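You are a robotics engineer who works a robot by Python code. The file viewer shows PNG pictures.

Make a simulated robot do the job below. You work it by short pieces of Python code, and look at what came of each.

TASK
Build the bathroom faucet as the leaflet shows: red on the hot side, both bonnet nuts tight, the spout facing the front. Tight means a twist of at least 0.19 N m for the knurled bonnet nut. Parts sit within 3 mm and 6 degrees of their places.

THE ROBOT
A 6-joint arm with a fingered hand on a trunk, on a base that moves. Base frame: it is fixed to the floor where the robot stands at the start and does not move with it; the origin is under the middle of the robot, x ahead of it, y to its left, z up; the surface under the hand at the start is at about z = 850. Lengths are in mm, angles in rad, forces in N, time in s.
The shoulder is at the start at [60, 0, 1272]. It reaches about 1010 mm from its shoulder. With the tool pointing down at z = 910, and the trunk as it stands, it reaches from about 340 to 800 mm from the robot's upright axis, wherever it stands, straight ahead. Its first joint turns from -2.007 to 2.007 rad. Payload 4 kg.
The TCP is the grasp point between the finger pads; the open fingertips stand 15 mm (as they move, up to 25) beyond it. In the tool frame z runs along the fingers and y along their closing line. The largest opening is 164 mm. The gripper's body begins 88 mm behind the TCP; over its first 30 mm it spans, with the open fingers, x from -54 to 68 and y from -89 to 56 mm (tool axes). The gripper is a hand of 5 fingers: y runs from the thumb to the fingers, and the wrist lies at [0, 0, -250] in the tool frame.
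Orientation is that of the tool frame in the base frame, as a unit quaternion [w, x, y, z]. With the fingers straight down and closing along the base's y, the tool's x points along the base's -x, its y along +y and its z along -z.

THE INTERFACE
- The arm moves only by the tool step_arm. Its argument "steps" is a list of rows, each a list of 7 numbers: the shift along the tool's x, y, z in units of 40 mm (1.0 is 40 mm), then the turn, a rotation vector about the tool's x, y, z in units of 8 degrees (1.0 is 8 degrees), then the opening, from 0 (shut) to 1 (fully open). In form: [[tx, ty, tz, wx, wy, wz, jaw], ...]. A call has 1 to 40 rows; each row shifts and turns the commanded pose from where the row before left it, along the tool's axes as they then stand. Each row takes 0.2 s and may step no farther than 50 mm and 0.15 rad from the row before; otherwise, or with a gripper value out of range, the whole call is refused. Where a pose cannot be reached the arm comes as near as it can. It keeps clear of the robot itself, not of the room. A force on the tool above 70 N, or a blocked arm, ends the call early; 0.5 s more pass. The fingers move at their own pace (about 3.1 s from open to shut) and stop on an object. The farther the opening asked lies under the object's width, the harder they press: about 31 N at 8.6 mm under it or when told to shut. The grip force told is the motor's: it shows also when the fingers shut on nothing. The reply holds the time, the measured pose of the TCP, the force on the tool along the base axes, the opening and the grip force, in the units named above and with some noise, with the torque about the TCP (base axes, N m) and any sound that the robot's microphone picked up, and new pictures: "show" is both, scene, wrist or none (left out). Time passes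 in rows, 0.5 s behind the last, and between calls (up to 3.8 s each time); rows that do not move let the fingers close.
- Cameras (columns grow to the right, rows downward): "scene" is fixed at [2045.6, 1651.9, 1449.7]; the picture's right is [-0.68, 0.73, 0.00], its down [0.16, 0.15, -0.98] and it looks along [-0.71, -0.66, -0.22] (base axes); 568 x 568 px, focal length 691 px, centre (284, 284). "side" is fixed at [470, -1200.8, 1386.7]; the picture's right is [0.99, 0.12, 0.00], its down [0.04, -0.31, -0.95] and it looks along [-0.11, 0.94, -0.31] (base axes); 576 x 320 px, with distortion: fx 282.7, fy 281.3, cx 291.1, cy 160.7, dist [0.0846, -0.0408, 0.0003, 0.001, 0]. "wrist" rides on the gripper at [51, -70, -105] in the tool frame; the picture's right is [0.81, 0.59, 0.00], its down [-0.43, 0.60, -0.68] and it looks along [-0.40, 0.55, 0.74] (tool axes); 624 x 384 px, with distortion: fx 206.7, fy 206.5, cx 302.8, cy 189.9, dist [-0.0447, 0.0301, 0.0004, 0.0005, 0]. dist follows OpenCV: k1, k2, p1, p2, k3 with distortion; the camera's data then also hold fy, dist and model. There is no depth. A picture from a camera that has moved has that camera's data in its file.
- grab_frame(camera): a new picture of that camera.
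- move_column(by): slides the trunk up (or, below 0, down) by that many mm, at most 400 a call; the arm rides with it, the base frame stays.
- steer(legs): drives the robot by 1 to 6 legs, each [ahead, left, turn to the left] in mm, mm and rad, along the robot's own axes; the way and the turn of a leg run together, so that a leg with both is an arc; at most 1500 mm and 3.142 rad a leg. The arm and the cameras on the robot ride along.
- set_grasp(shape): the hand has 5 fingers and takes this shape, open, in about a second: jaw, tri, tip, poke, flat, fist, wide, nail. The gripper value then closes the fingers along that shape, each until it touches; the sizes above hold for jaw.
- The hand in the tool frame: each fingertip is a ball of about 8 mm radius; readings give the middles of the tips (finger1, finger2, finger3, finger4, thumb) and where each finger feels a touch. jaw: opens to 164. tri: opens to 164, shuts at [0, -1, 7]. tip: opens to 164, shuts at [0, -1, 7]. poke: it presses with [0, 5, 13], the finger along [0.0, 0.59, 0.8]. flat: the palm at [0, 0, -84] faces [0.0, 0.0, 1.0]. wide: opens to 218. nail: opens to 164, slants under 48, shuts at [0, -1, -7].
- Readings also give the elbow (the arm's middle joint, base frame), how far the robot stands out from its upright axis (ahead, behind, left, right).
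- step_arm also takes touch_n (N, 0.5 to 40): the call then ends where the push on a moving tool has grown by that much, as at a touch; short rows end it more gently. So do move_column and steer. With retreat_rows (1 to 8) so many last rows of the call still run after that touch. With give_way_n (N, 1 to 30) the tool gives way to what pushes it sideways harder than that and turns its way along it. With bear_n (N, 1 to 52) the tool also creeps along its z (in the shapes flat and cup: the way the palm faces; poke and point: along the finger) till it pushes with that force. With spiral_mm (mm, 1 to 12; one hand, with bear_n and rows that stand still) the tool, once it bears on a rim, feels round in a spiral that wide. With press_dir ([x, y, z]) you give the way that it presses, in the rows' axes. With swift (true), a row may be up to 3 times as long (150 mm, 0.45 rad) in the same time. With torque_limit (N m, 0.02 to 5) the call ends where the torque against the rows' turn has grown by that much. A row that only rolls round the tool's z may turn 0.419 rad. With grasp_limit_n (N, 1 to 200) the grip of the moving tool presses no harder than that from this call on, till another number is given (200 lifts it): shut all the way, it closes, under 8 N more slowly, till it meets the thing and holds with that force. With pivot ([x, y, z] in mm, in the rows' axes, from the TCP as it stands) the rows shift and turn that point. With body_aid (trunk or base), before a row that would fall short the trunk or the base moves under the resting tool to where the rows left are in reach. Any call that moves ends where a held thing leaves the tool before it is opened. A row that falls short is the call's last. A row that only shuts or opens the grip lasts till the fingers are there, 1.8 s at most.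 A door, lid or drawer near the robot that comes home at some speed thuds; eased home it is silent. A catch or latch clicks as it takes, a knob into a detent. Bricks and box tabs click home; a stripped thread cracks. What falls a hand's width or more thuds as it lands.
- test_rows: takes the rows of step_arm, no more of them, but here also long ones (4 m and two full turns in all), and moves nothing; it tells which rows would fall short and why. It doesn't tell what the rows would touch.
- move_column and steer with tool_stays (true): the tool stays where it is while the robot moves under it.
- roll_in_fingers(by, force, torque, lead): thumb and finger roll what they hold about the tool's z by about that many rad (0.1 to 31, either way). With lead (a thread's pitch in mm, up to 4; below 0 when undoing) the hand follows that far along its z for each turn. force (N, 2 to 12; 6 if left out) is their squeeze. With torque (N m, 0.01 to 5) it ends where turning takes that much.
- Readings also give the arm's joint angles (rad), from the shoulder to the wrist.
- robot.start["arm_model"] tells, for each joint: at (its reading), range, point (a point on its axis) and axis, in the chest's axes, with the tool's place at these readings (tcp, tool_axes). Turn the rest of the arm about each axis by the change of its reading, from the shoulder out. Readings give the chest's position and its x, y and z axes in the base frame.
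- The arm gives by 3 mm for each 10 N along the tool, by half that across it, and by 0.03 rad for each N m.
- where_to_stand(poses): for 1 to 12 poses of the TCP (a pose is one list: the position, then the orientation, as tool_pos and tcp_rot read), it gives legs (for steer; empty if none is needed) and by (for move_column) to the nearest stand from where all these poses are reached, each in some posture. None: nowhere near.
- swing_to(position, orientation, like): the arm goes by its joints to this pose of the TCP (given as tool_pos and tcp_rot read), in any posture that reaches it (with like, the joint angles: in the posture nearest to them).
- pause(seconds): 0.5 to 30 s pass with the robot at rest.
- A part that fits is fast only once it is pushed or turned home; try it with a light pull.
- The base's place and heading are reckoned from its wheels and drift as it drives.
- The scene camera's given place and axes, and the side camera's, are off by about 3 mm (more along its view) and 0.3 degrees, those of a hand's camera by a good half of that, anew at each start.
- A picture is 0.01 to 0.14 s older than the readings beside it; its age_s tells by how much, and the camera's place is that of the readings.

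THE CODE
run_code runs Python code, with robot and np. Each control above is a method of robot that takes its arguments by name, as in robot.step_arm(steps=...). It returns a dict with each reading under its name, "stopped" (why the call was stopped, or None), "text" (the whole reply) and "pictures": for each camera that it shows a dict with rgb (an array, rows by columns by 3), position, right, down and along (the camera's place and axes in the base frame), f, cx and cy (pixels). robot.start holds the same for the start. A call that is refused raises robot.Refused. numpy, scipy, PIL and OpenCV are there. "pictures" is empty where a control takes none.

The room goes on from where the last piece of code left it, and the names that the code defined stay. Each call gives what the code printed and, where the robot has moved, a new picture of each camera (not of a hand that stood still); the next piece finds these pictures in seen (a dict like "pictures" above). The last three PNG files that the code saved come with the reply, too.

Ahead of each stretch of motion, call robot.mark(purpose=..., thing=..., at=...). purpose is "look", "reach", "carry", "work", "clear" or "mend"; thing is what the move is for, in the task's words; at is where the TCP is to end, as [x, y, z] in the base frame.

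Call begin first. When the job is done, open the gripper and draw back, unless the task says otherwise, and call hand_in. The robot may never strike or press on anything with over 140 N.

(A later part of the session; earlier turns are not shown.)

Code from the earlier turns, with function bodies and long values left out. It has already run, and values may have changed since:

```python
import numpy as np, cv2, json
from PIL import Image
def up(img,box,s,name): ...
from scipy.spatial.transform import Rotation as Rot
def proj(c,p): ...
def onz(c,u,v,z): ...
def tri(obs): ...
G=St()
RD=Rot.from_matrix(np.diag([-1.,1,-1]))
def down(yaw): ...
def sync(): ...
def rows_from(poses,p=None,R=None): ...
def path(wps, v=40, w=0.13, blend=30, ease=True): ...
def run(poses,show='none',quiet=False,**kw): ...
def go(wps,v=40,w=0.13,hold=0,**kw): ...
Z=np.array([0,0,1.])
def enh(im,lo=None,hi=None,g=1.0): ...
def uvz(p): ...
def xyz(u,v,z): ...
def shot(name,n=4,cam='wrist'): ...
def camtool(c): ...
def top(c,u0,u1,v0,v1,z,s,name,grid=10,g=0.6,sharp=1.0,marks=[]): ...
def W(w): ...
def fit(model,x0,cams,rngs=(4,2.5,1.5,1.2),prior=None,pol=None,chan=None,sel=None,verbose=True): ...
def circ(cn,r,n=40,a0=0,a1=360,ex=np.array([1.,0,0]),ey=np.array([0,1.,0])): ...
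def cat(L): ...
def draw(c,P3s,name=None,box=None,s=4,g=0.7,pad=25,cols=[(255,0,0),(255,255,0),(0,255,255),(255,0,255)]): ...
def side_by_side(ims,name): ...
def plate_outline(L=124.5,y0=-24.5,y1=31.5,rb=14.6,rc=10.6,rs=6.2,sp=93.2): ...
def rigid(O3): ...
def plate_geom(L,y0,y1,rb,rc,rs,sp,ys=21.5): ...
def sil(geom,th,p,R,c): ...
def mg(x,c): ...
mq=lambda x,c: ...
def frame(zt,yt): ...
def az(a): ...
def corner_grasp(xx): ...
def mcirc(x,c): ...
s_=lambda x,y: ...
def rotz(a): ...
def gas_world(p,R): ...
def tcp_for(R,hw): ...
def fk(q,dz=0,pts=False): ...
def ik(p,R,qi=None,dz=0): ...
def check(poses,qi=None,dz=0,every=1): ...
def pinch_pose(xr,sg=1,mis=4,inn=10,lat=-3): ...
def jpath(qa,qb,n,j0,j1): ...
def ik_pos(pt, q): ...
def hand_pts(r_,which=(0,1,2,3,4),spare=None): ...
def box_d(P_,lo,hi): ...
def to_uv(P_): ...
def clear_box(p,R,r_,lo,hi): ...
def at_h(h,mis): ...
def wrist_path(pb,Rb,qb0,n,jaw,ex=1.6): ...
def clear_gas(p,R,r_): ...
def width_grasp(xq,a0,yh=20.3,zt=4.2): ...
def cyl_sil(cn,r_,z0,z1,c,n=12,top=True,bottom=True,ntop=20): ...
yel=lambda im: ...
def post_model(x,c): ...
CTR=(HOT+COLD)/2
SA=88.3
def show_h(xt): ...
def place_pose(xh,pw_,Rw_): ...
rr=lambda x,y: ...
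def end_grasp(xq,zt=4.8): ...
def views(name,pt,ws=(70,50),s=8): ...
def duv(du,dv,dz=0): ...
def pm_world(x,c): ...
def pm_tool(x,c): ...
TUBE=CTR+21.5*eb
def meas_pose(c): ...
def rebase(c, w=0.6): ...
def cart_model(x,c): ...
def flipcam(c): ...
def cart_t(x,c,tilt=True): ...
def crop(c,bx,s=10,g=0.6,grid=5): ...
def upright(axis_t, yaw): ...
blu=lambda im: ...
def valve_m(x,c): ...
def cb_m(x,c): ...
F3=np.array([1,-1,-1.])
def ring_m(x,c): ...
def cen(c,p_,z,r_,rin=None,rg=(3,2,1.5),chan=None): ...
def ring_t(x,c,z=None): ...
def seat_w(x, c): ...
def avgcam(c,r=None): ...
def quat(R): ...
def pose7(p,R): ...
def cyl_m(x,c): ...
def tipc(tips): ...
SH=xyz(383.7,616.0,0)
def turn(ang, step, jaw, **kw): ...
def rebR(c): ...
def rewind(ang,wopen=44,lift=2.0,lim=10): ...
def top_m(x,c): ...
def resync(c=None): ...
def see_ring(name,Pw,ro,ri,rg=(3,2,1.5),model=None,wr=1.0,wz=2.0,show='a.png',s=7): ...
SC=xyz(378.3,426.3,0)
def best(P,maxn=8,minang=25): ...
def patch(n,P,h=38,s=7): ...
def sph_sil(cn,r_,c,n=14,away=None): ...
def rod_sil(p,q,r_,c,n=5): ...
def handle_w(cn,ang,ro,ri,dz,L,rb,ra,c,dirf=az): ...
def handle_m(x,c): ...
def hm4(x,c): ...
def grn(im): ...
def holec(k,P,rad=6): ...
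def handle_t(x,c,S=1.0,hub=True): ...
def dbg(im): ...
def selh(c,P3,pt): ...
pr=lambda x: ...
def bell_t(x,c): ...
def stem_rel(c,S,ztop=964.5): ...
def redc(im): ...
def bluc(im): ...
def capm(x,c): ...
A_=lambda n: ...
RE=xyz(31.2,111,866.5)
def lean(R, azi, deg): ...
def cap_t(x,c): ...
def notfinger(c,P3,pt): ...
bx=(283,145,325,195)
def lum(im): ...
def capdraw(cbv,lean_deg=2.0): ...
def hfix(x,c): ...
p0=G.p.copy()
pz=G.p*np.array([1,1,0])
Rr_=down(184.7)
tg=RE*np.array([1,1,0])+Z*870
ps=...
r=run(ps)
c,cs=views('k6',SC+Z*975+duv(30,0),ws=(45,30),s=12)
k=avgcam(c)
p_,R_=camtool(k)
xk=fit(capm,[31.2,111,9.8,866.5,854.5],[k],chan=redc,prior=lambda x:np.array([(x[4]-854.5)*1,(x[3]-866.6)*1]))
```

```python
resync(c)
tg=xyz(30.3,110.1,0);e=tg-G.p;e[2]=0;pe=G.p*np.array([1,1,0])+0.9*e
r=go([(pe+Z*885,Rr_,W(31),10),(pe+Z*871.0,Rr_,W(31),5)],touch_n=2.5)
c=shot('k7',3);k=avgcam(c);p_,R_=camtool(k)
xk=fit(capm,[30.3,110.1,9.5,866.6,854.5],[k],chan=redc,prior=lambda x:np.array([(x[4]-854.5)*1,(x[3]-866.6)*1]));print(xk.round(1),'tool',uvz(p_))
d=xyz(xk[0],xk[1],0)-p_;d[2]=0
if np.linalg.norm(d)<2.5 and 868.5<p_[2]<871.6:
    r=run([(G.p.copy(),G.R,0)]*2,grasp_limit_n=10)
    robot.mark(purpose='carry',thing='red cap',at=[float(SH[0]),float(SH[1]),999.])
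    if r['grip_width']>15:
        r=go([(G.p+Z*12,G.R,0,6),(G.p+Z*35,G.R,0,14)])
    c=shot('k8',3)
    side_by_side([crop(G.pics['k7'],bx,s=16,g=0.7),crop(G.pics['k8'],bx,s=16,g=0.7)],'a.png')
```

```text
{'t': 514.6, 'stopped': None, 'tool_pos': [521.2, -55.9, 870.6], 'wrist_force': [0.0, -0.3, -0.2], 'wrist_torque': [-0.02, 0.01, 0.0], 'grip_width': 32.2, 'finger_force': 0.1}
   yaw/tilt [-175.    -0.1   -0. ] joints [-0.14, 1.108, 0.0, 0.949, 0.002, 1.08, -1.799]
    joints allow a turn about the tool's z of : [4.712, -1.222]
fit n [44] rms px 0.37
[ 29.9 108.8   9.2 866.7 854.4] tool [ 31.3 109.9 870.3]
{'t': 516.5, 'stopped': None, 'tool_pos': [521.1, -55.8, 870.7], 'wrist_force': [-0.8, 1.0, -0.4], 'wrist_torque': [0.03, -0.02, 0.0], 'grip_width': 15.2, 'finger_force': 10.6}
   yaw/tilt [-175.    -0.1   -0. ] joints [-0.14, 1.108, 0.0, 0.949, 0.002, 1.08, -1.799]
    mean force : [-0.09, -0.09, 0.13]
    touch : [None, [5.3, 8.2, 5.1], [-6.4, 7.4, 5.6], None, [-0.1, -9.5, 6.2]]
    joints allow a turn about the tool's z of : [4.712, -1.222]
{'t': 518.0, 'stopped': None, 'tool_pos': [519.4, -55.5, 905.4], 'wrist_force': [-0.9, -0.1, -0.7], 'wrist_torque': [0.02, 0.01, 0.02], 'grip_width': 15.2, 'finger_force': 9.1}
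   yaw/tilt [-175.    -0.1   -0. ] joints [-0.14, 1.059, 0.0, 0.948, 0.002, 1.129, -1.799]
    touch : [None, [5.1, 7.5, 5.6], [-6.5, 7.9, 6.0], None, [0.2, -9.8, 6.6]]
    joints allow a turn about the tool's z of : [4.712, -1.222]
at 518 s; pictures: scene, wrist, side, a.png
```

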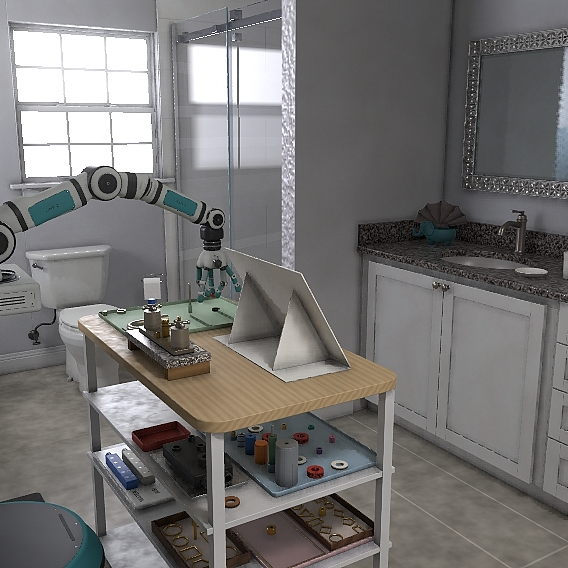

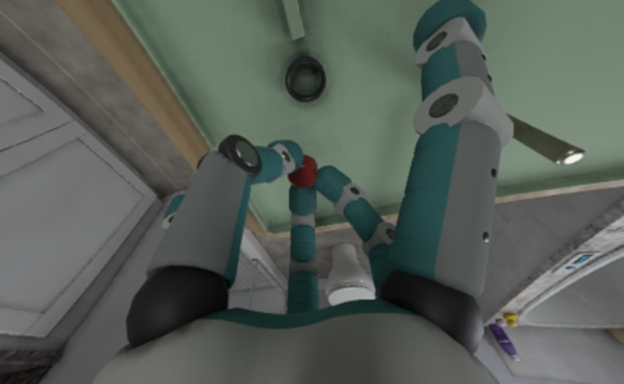

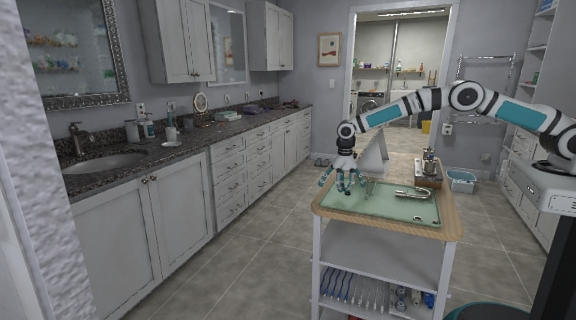

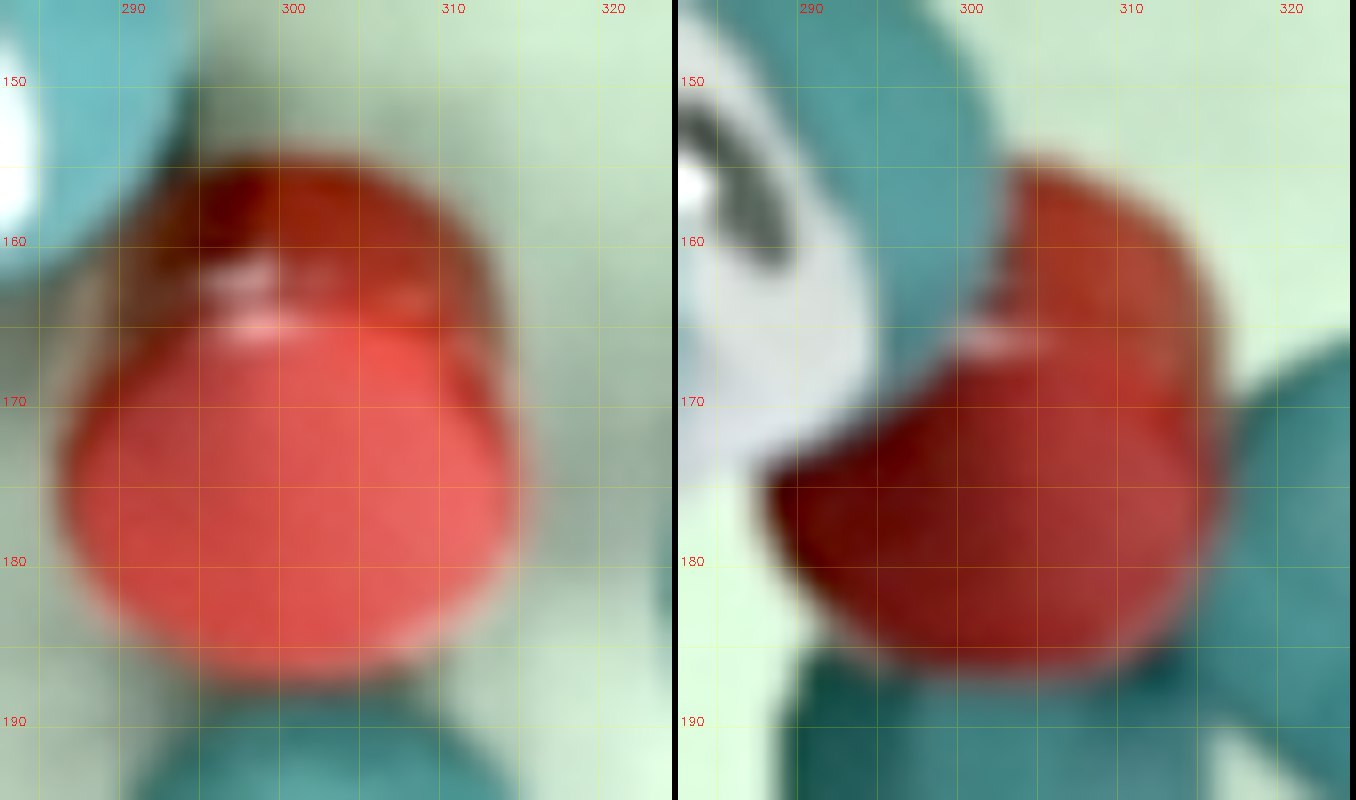

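```python
for n in ['k7','k8']:
    f_=flipcam(G.pics[n]);f_['hm']=np.zeros((384,624),bool)
    def sel(c,P3,pt):
        uv=np.atleast_2d(proj(c,P3));return (uv[:,0]>304)|(uv[:,1]>175)|(n=='k7')
    yc=fit(cap_t,[0,0,-3.8,0,0,9.5,12.3],[f_],sel=sel,chan=redc,prior=lambda x:np.array([x[3]*2,x[4]*2,(x[5]-9.3)*3,(x[6]-12.2)*6,(x[2]+3.8)*3]));print(n,yc.round(2),np.degrees(yc[3:5]).round(1))
    ez=Rot.from_rotvec([yc[3],yc[4],0]).apply(Z);print(' bottom tool',((yc[:3]-ez*yc[6])*F3).round(2),'axis',(-ez*F3).round(3))
draw(f_,[cap_t(yc,f_)[0]],'a.png',s=14,pad=10,g=0.7)
```

```text
fit n [50] rms px 0.35
k7 [-1.29 -0.25 -3.79 -0.06  0.08  9.4  12.2 ] [-3.3  4.6]
 bottom tool [-2.26  0.95 15.93] axis [-0.079  0.057  0.995]
fit n [37] rms px 0.3
k8 [-0.79 -1.83 -3.81  0.02 -0.01  9.17 12.19] [ 1.3 -0.7]
 bottom tool [-0.64  1.56 16.  ] axis [ 0.012 -0.022  1.   ]
at 518 s; pictures: a.png
```

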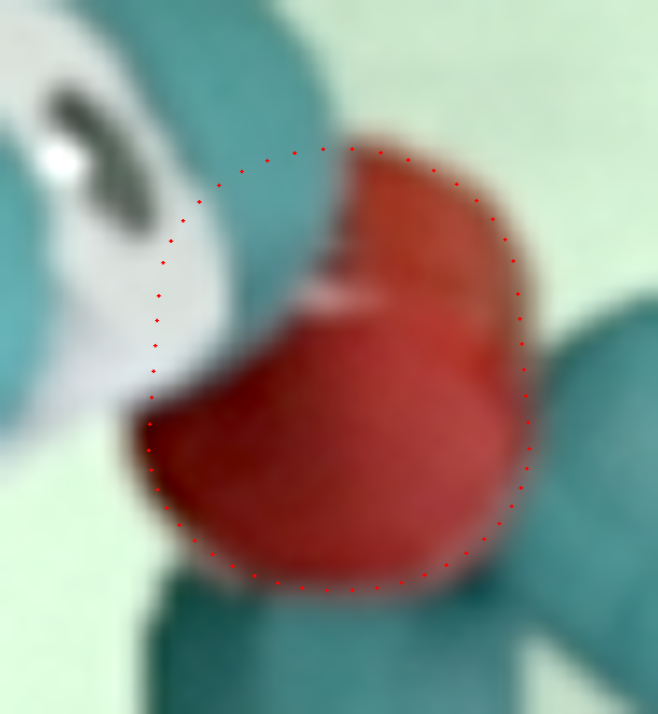

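```python
tp_=onz(f_,302.3,176.2,-3.9)*F3;print(tp_.round(2))
axr=np.array([0.06,-0.02,1.]);axr/=np.linalg.norm(axr)
cb=tp_+12.3*axr;print(cb.round(2))
Rq=upright(axr,172)
tgp=SH-Rq.apply(cb)*np.array([1,1,0]);print(uvz(tgp))
pz=G.p*np.array([1,1,0])
ps=path([(pz+duv(12,8,978),G.R,0,30),(xyz(200,290,1020),down(178),0),(xyz(320,470,1032),Rq,0),(tgp+duv(-10,-26,1030),Rq,0,35),(tgp+Z*1024,Rq,0,12)])
print(len(ps),robot.test_rows(steps=rows_from(ps))['text'][:60])
r=run(ps)
c,cs=views('k9',SH+Z*995+duv(30,0),ws=(35,28),s=14)
k=avgcam(c);p_,R_=camtool(k);f_=flipcam(c)
print('tool',uvz(p_),'cap bottom',uvz(p_+R_.apply(cb)))
Sx=uvz(SH)
im1=draw(k,[hfix([Sx[0],Sx[1],982.5,SA,10],k)[0],circ(SH+Z*964.5,21.3,30)[0],cap_t([*(p_+R_.apply(tp_)),0,0,9.8,12.3],k)[0]],None,box=(272,105,335,192),s=12,g=0.8)
Image.fromarray(im1).save('c.png')
```

```text
[-0.76  1.3   3.9 ]
[-0.02  1.05 16.18]
[384.5 617.5   0. ]
21 every row is in reach
fingertips at the last pose, as now be
{'t': 523.4, 'stopped': None, 'tool_pos': [987.7, 351.2, 1021.0], 'wrist_force': [-0.1, -0.2, 0.3], 'wrist_torque': [0.0, -0.02, 0.0], 'grip_width': 14.1, 'finger_force': 8.0}
   yaw/tilt [172.2  -3.5   1.2] joints [0.88, 0.457, 0.0, 1.676, 0.075, 0.995, -2.635]
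    touch : [None, [4.1, 7.9, 4.7], [-6.2, 8.2, 6.3], None, [0.4, -10.0, 6.7]]
    joints allow a turn about the tool's z of : [5.585, -0.349]
tool [ 383.   620.8 1020.5] cap bottom [ 382.2  619.4 1004.4]
at 523 s; pictures: scene, wrist, side, a.png, b.png, c.png
```

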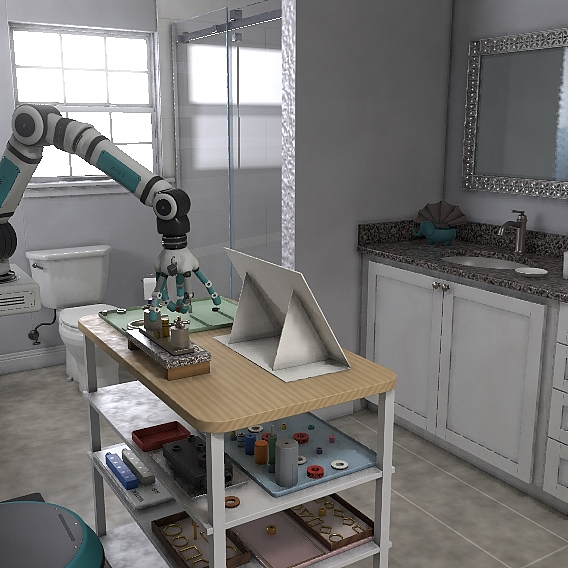

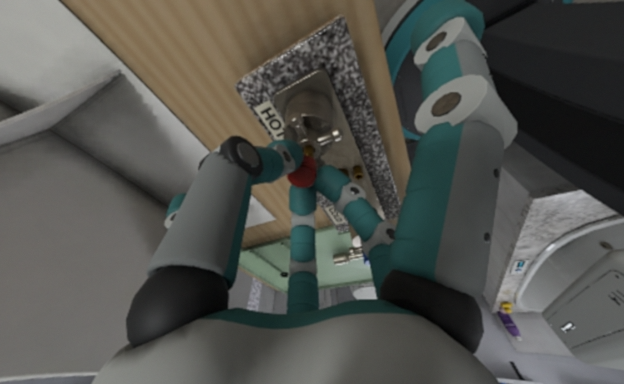

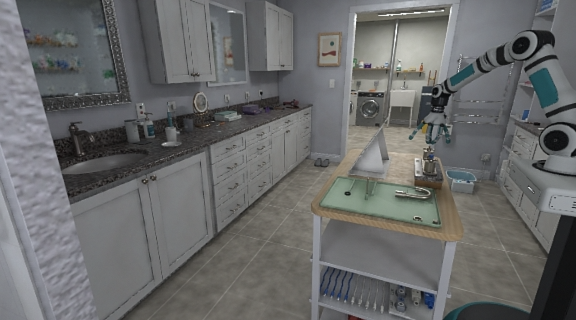

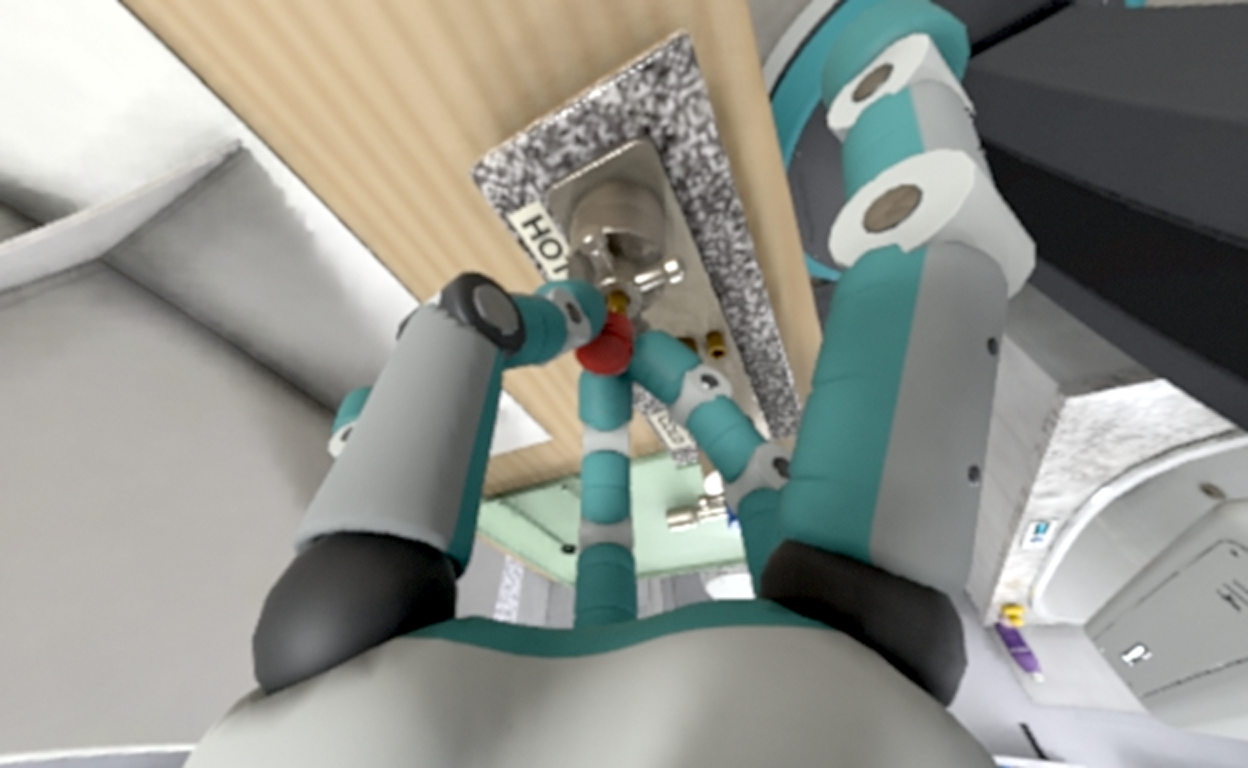

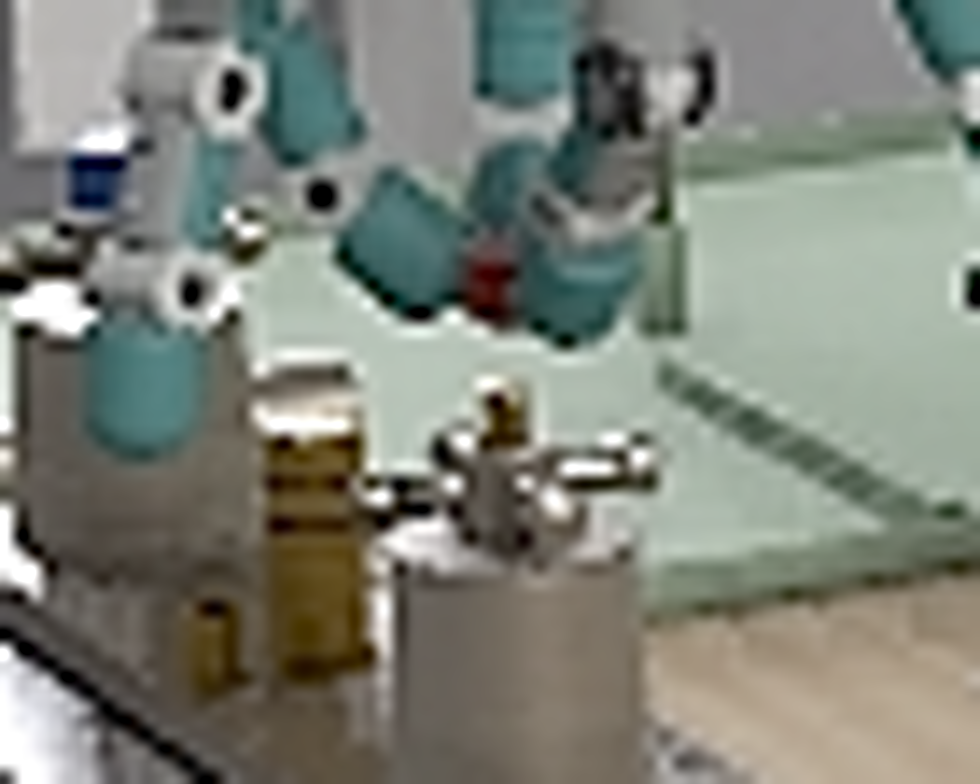

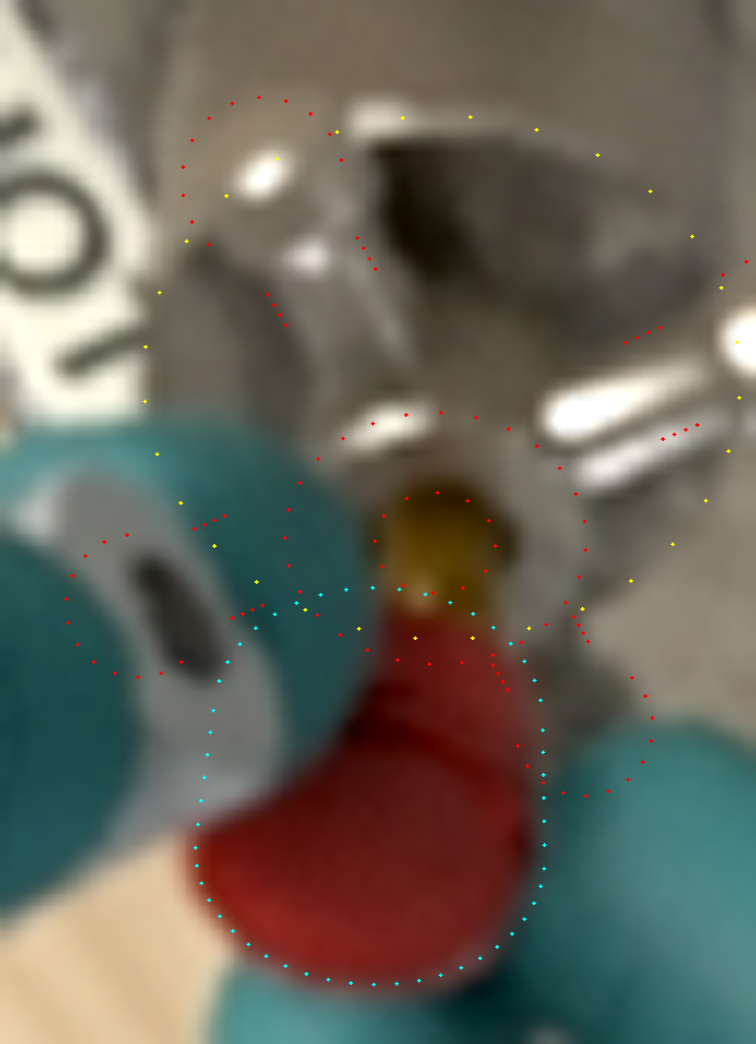

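```python
resync(c)
p0=G.p*np.array([1,1,0])+duv(2.95,-2.75)*0.92
r=go([(p0+Z*1016,Rq,0,3),(p0+Z*1012,Rq,0,3),(p0+Z*995,Rq,0,3)],touch_n=3)
print(uvz(G.p))
c=shot('k10',3);cs=shot('k10s',3,'scene');q=proj(cs,SH+Z*990+duv(30,0))
side_by_side([crop(c,(270,125,340,200),s=10,g=0.8,grid=10),crop(cs,(int(q[0]-20),int(q[1]-20),int(q[0]+22),int(q[1]+22)),s=16,g=0.8,grid=10)],'a.png')
```

```text
{'t': 526.0, 'stopped': "stopped in row 10: the force on the tool changed by as much as was asked; the commanded pose now lies on the row's line, as far along as the tool got", 'tool_pos': [989.4, 348.4, 996.9], 'wrist_force': [0.0, -0.9, 0.6], 'wrist_torque': [0.0, 0.0, -0.01], 'grip_width': 15.5, 'finger_force': 8.5}
   yaw/tilt [172.2  -3.5   1.2] joints [0.881, 0.48, 0.0, 1.705, 0.079, 0.944, -2.642]
    touch : [None, [4.8, 7.9, 5.2], [-7.3, 8.5, 6.9], None, [0.4, -10.1, 6.3]]
    joints allow a turn about the tool's z of : [5.585, -0.349]
    heard : snap
    stopped in row 10 : the force on the tool changed by as much as was asked; the commanded pose now lies on the row's line, as far along as the tool got
[385.7 617.8 996.9]
at 526 s; pictures: scene, wrist, side, a.png
```

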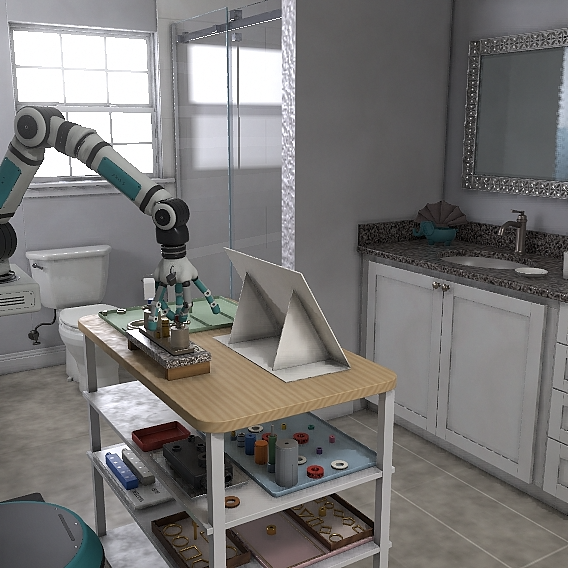

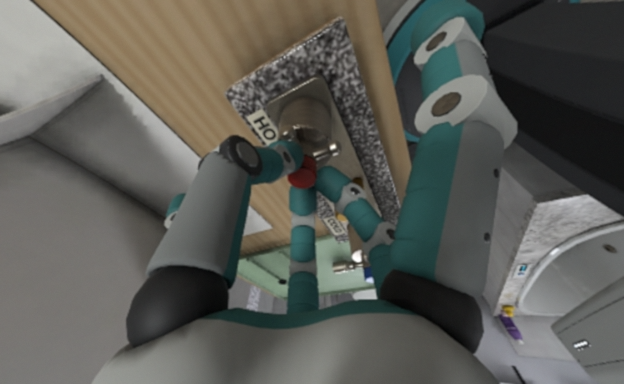

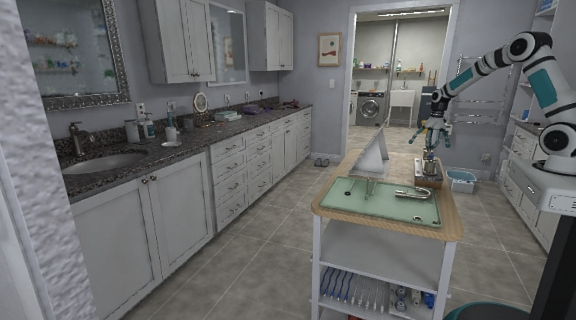

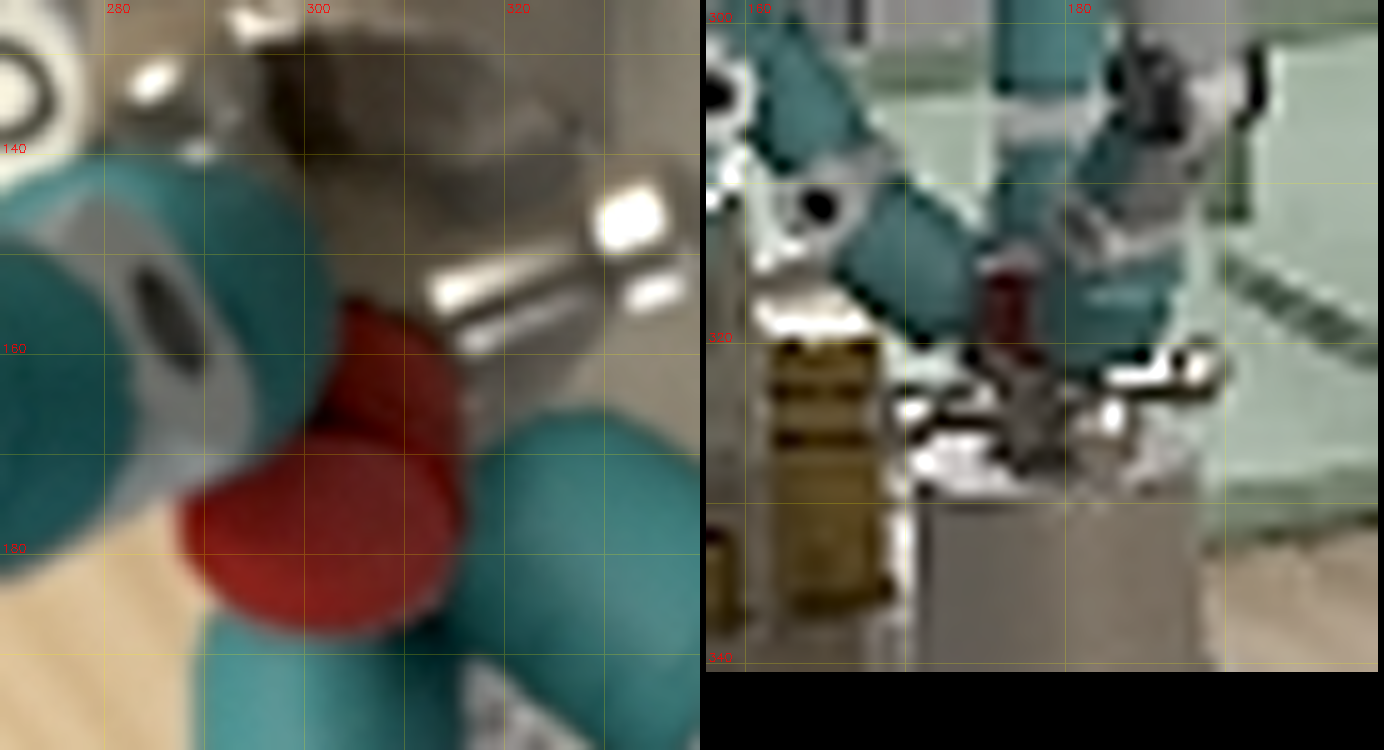

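```python
robot.mark(purpose='work',thing='red cap',at=[float(G.p[0]),float(G.p[1]),998.])
p0=G.p.copy()
r=run([(p0+Z*0.7*i,G.R,0) for i in (1,2,3)]+[(p0+Z*2.1,G.R,0)]*2)
print('ring',best(xyz(321,16,862),10))
print('knob',best(xyz(377,18,870),10))
side_by_side([patch(n,xyz(321,16,860),h=26) for n in ['h0','h1','h3']],'a.png')
side_by_side([patch(n,xyz(377,18,865),h=22) for n in ['h1','h2','h3']],'b.png')
```

```text
{'t': 527.2, 'stopped': None, 'tool_pos': [989.9, 349.5, 999.4], 'wrist_force': [-0.5, -0.9, -3.7], 'wrist_torque': [0.0, -0.05, 0.03], 'grip_width': 14.9, 'finger_force': 9.6}
   yaw/tilt [172.2  -3.6   1.3] joints [0.881, 0.476, 0.0, 1.707, 0.079, 0.946, -2.641]
    mean force : [-0.55, 0.28, -3.37]
    touch : [None, [4.5, 7.5, 6.4], [-6.7, 8.1, 6.3], None, [0.1, -10.2, 6.0]]
    joints allow a turn about the tool's z of : [5.585, -0.349]
ring [(151, 'h1', [170.0, 129.0], False), (151, 'h2', [170.0, 129.0], False), (174, 'b0', [210.0, 20.0], False), (174, 'h0', [196.0, 100.0], False), (179, 'h3', [192.0, 107.0], False), (186, 'v1', [427.0, 172.0], False), (193, 'b2', [219.0, 11.0], False), (205, 'v0', [420.0, 158.0], False), (263, 'u1', [426.0, 236.0], False), (264, 'b5', [75.0, 127.0], False)]
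knob [(185, 'b0', [195.0, 107.0], False), (186, 'h1', [139.0, 190.0], False), (186, 'h2', [139.0, 190.0], False), (201, 'b2', [203.0, 93.0], False), (203, 'h0', [163.0, 156.0], False), (209, 'h3', [163.0, 161.0], False), (216, 'v1', [507.0, 178.0], False), (232, 'v0', [491.0, 162.0], False), (242, 'c1', [433.0, 186.0], True), (261, 'c2', [419.0, 169.0], True)]
at 527 s; pictures: scene, wrist, side, a.png, b.png
```

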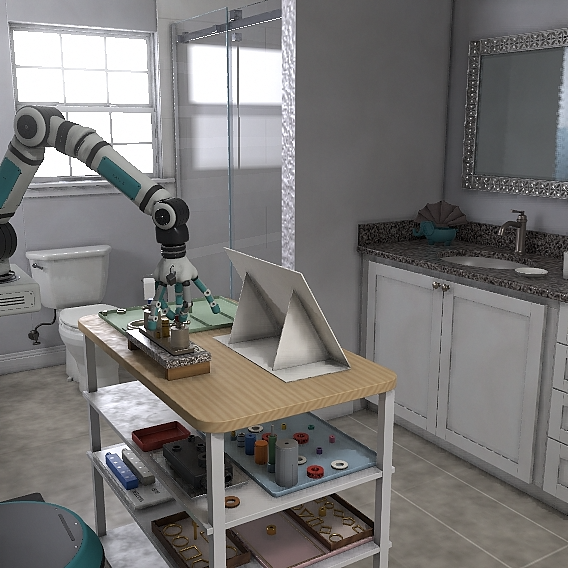

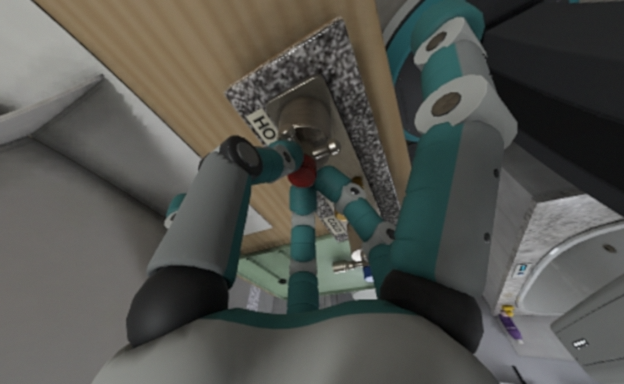

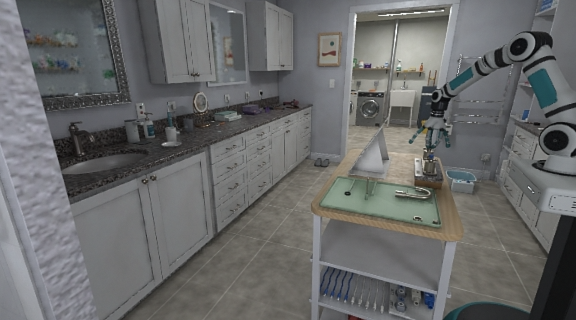

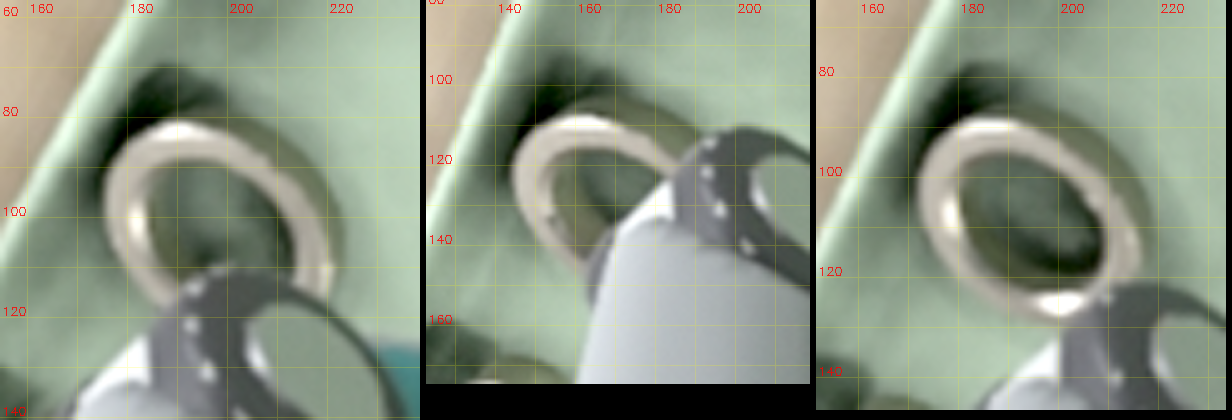

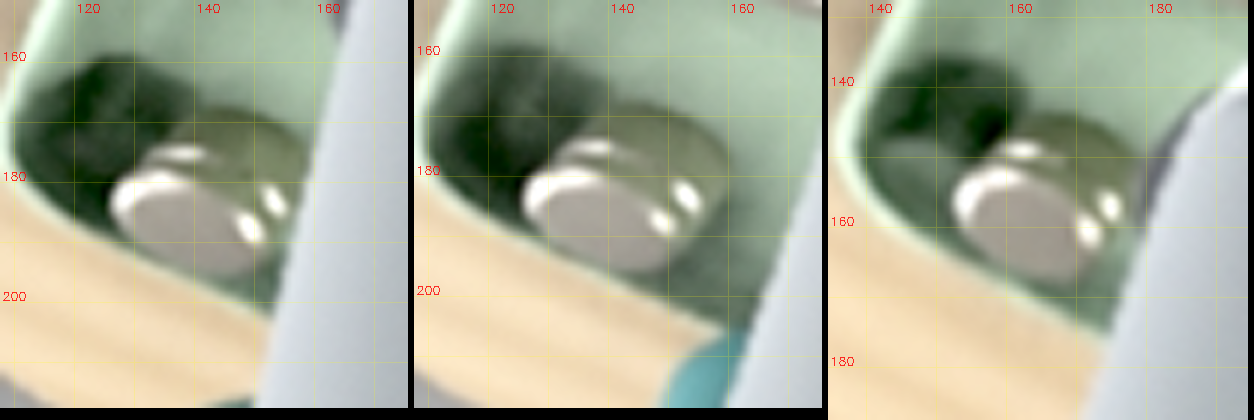

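```python
def gry(im): im=im.astype(np.float32);return np.clip((im[...,0]-0.93*im[...,1])/(im.sum(-1)/3+10)*300,-40,25)+np.minimum(im[...,0],90)*0.6
kk=[A_(n) for n in ['h0','h1','h3','b0']]
def flm(x,c):
    cn=xyz(x[0],x[1],x[2]);return cat([circ(cn,x[3],36),circ(cn,x[4],24)])
xf=fit(flm,[321,16,863,13.5,10],kk,rngs=(5,4,3,2,1.5),chan=gry);print(xf.round(1))
ims=[draw(k,[flm(xf,k)[0],circ(xyz(xf[0],xf[1],854),xf[3]+0.3,36)[0]],None,s=6,pad=14) for k in (kk[0],kk[2],kk[3])]
side_by_side(ims,'a.png')
side_by_side([top(kk[2],290,410,-15,60,863,6,None),top(kk[3],290,410,-15,60,863,6,None)],'b.png')
side_by_side([patch(n,xyz(377,18,862),h=22) for n in ['b0','v1','b2']],'c.png')
```

```text
fit n [55, 48, 56, 43] rms px 0.48
[321.5  18.2 863.2  15.3  10.2]
at 527 s; pictures: a.png, b.png, c.png
```

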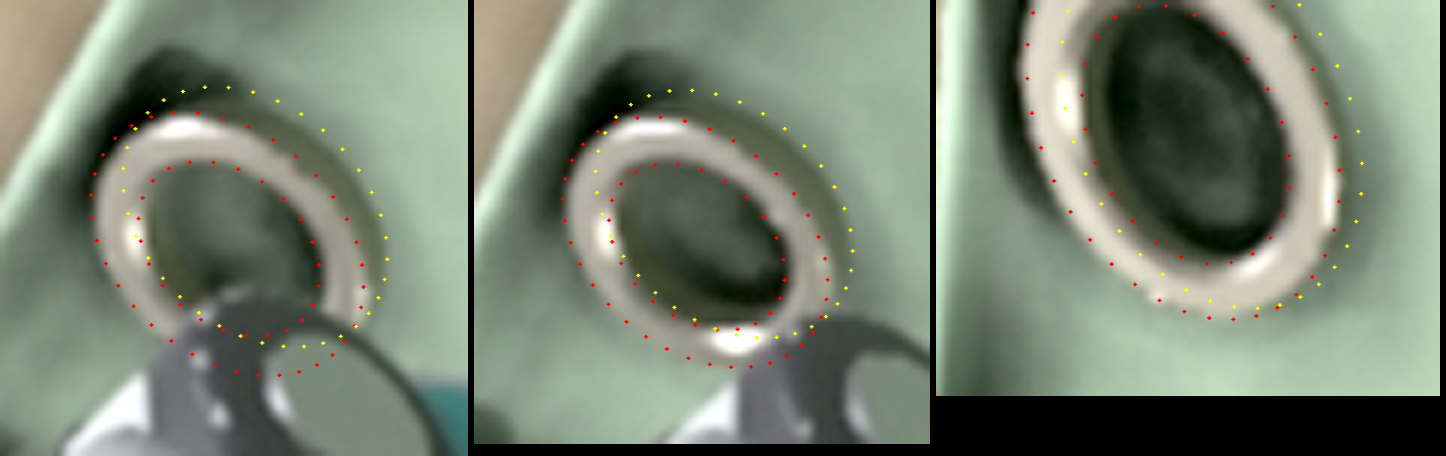

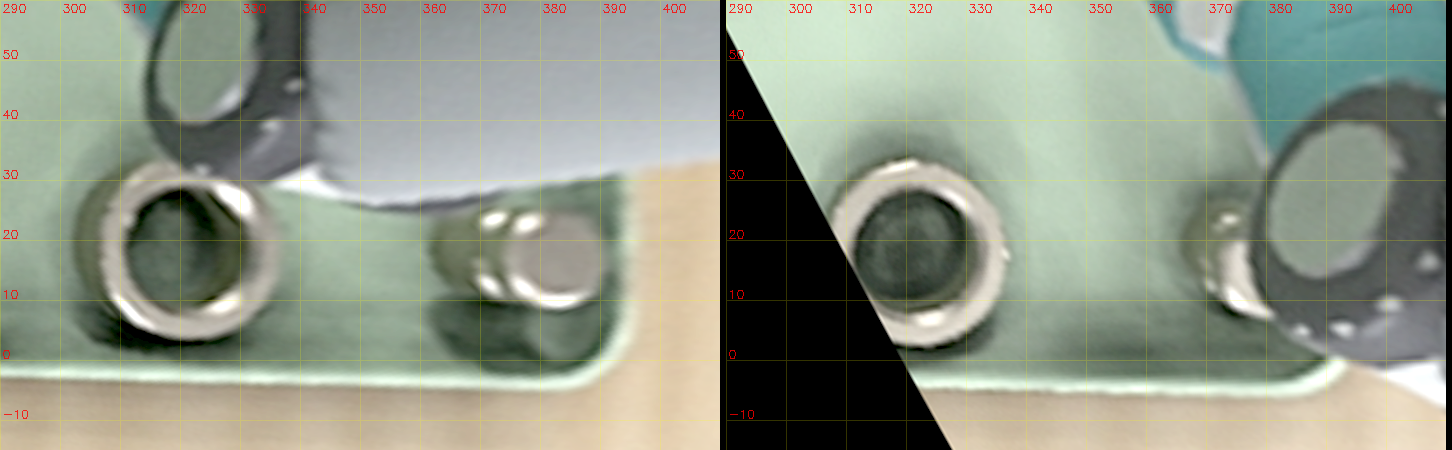

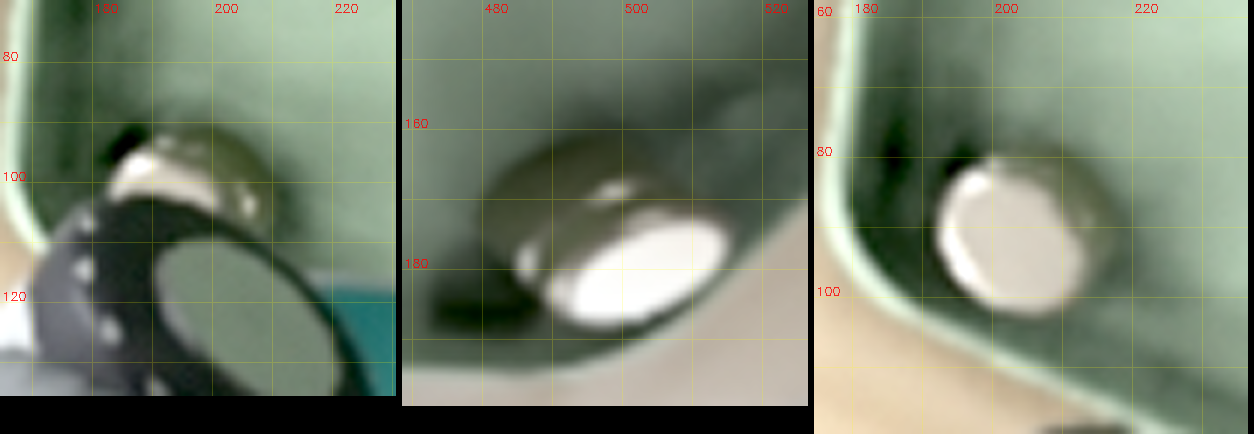

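```python
for r in G.log:
    if r.get('shape')=='nail' and 'touch' in r: print(r['t'],uvz(r['tool_pos']),r['grip_width'],r['touch'])
for n in ['w1','w2','w3','w4','x1','x2','x3']:
    c=G.pics[n];print(n,uvz(c['tp']),c['w'],(camtool(c)[1]*RD.inv()).as_euler('ZYX',degrees=True).round(0))
cs=G.pics['w3s'];q=proj(cs,np.array(G.pics['w3']['tp'])+duv(30,0,35))
cs2=G.pics['x3s'];q2=proj(cs2,np.array(G.pics['x3']['tp'])+duv(30,0,35))
side_by_side([crop(cs,(int(q[0]-35),int(q[1]-30),int(q[0]+35),int(q[1]+30)),s=10,g=0.7,grid=10),crop(cs2,(int(q2[0]-35),int(q2[1]-30),int(q2[0]+35),int(q2[1]+30)),s=10,g=0.7,grid=10)],'a.png')
up(enh(G.pics['w1']['rgbf'],g=0.7),(150,60,480,330),4,'b.png')
```

```text
45.1 [100.3 212.3 873.6] 57.7 [[102.5, -33.1, 4.9], [19.4, 23.2, -0.5], [-20.5, 23.3, -0.7], [-102.7, -33.2, 4.1], [-0.6, -34.0, 6.3]]
255.3 [ 85.5  54.6 854.3] 35.0 [None, None, [-15.0, 21.9, 0.4], None, [-0.2, -24.8, -0.5]]
256.8 [ 85.8  54.5 854.2] 20.3 [[107.8, -34.9, -0.4], [6.9, 9.0, -8.0], [-6.8, 8.8, -8.1], None, [0.4, -12.4, -7.0]]
258.3 [ 86.   54.6 893.5] 20.0 [None, [8.2, 9.1, -8.2], [-8.0, 9.3, -7.6], None, [0.7, -11.7, -6.5]]
263.3 [381.4 423.5 993.2] 19.6 [None, [7.0, 9.6, -6.4], [-8.2, 7.9, -7.0], None, [-0.6, -12.2, -6.3]]
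265.6 [376.8 428.5 980.6] 19.6 [None, [6.2, 8.4, -7.2], [-7.4, 7.7, -7.1], None, [-0.9, -11.7, -6.1]]
267.9 [376.1 426.8 948.9] 19.8 [None, [6.8, 9.3, -7.8], [-7.2, 9.3, -6.5], None, [0.4, -12.1, -7.6]]
279.0 [-17.1 102.3 855.7] 36.1 [None, [32.8, 34.9, -8.3], None, None, None]
281.3 [-13.6 101.4 854.8] 20.5 [None, [6.5, 8.0, -7.0], [-7.9, 8.9, -6.5], [-104.6, -34.8, 2.9], [-0.3, -13.0, -7.3]]
282.8 [-13.5 102.1 893.3] 20.5 [None, [6.2, 8.1, -7.8], [-7.7, 9.1, -7.0], None, [-1.5, -12.9, -7.5]]
288.1 [383.4 616.4 994.7] 19.5 [None, [6.1, 8.2, -7.6], [-6.6, 9.7, -6.4], None, [-0.6, -13.3, -5.2]]
290.4 [382.9 618.1 980.8] 19.5 [None, [6.3, 7.9, -6.8], [-7.1, 9.0, -7.1], None, [-1.1, -12.4, -6.6]]
291.9 [382.3 617.6 968.4] 19.6 [None, [6.1, 6.7, -5.1], [-8.2, 7.7, -4.1], None, [-2.4, -12.7, -0.4]]
w1 [ 85.5  54.6 854.3] 35.0 [-76.   0.   0.]
w2 [ 86.   54.6 893.5] 20.0 [-76.  -0.   0.]
w3 [381.4 423.5 993.2] 19.6 [-50.  -0.  -0.]
w4 [376.8 428.5 980.6] 19.6 [-50.  -0.  -0.]
x1 [-18.  102.5 868.3] 36.0 [-29.  -0.   0.]
x2 [-13.5 102.1 893.3] 20.5 [-29.  -0.   0.]
x3 [383.4 616.4 994.7] 19.5 [-28.  -0.   0.]
at 527 s; pictures: a.png, b.png
```

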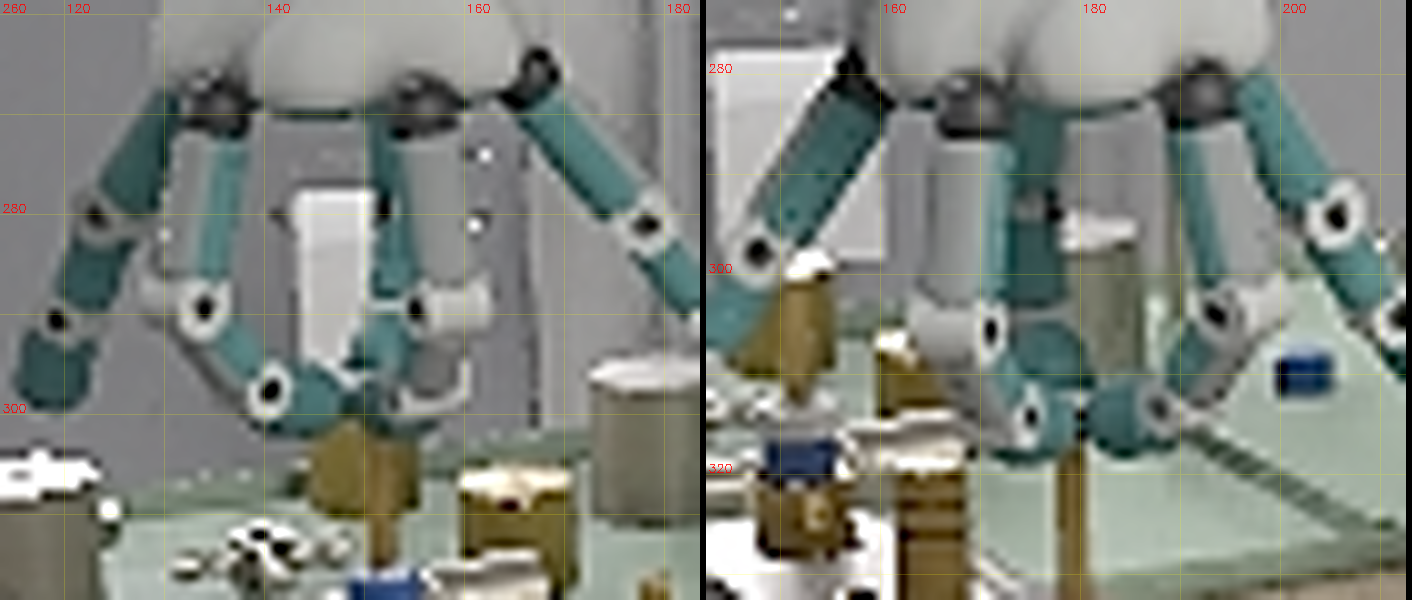

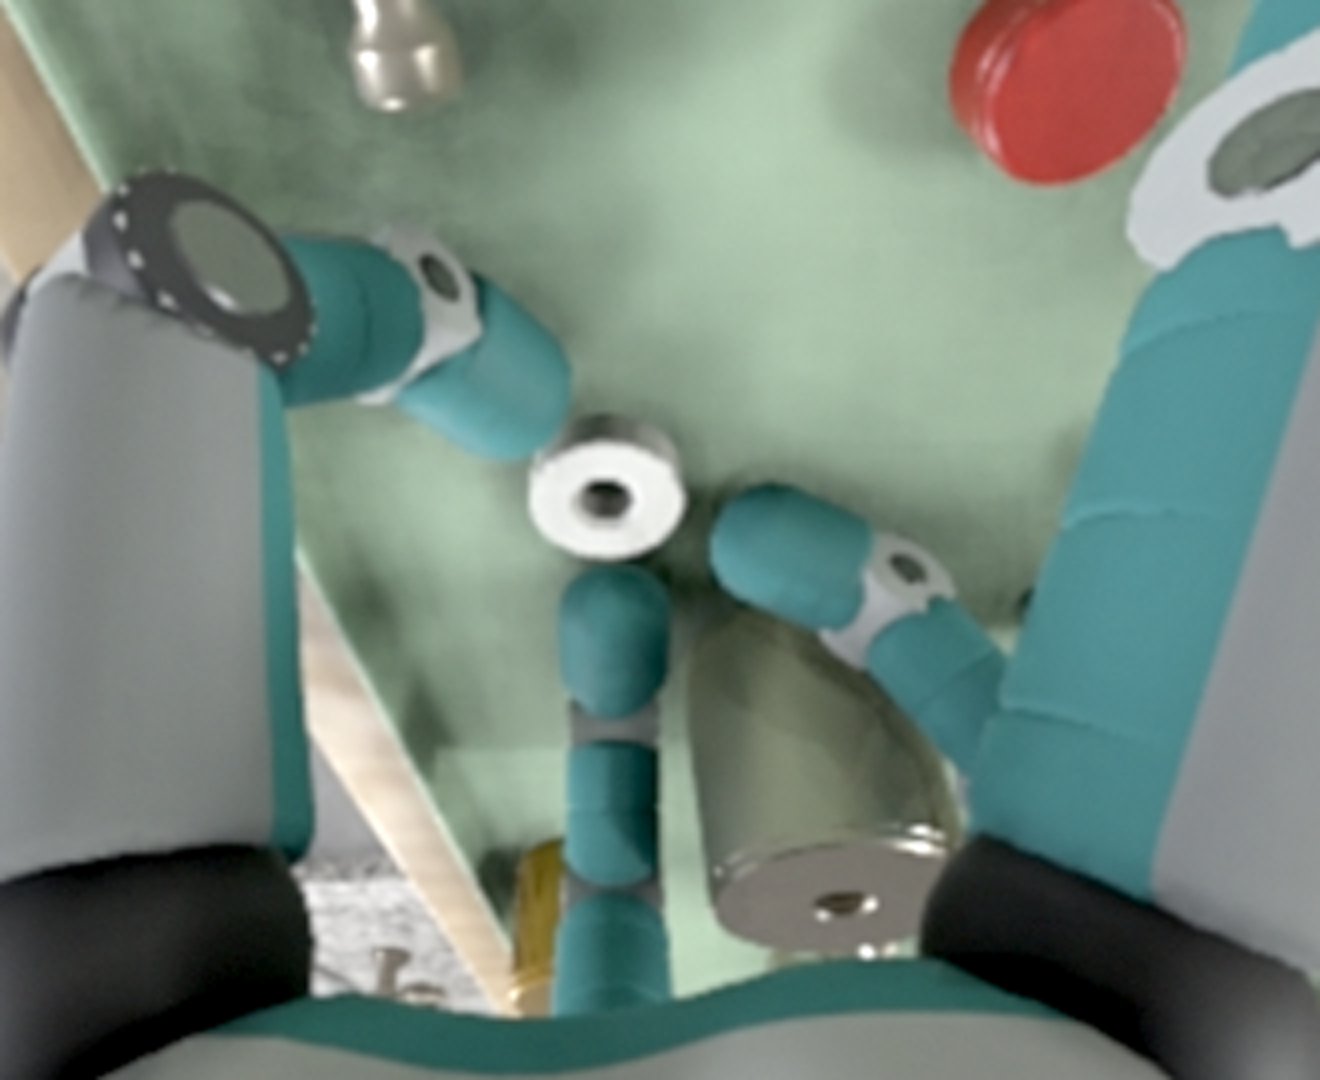

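```python
kk=[A_(n) for n in ['h11','h12','k3','k4','k5','h4']]
def postm(x,c): return cyl_sil(xyz(x[0],x[1],0),x[2],925,x[3],c,n=8,bottom=False,ntop=16)
for n,k in zip(['h11','h12','k3','k4','k5'],kk):
    xp=fit(postm,[380.6,521.4,9.2,961.5],[k],chan=yel,verbose=False,prior=lambda x:np.array([(x[3]-961.5)*3]))
    Tb=uvz(TUBE)
    def tubem(x,c): return circ(xyz(x[0],x[1],930),x[2],16)
    q=holec(k,TUBE+Z*930,4.5)
    print(n,xp.round(1),'tube',uvz(onz(k,*q,930)))
k=kk[1]
im1=draw(k,[postm([380.6,521.4,9.2,961.5],k)[0],circ(TUBE+Z*930,5.2,16)[0],circ(TUBE+Z*930,3,10)[0],circ(TUBE+Z*914.5,5.2,16)[0],circ(CTR+Z*914.5,9.2,16)[0]],None,s=9,pad=12)
Image.fromarray(im1).save('a.png')
print(uvz(TUBE))
kn=[A_(n) for n in ['h2','v1','b2','h3']]
P,e=tri([(kn[0],138.5,188.3),(kn[1],503.5,180.5),(kn[2],202.7,92),(kn[3],162.5,160)]);print('knob top',uvz(P),e)
KN=P
side_by_side([draw(k,[cyl_sil(P,8.5,854,P[2],k)[0],circ(P,8.5,24)[0]],None,s=9,pad=8) for k in kn[:3]],'b.png')
```

```text
h11 [380.7 520.5   9.5 961.5] tube [404.  519.2 930. ]
h12 [381.  520.3   9.5 961.5] tube [404.6 518.8 930. ]
k3 [381.  520.5   9.5 961.5] tube [404.1 518.5 930. ]
k4 [380.7 520.8   9.5 961.5] tube [403.8 518.8 930. ]
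k5 [381.4 520.2   9.4 961.5] tube [404.6 518.1 930. ]
[402.1 520.8   0. ]
knob top [375.6  17.3 870.4] [0.4, 0.9, 0.7, 0.4]
at 527 s; pictures: a.png, b.png
```

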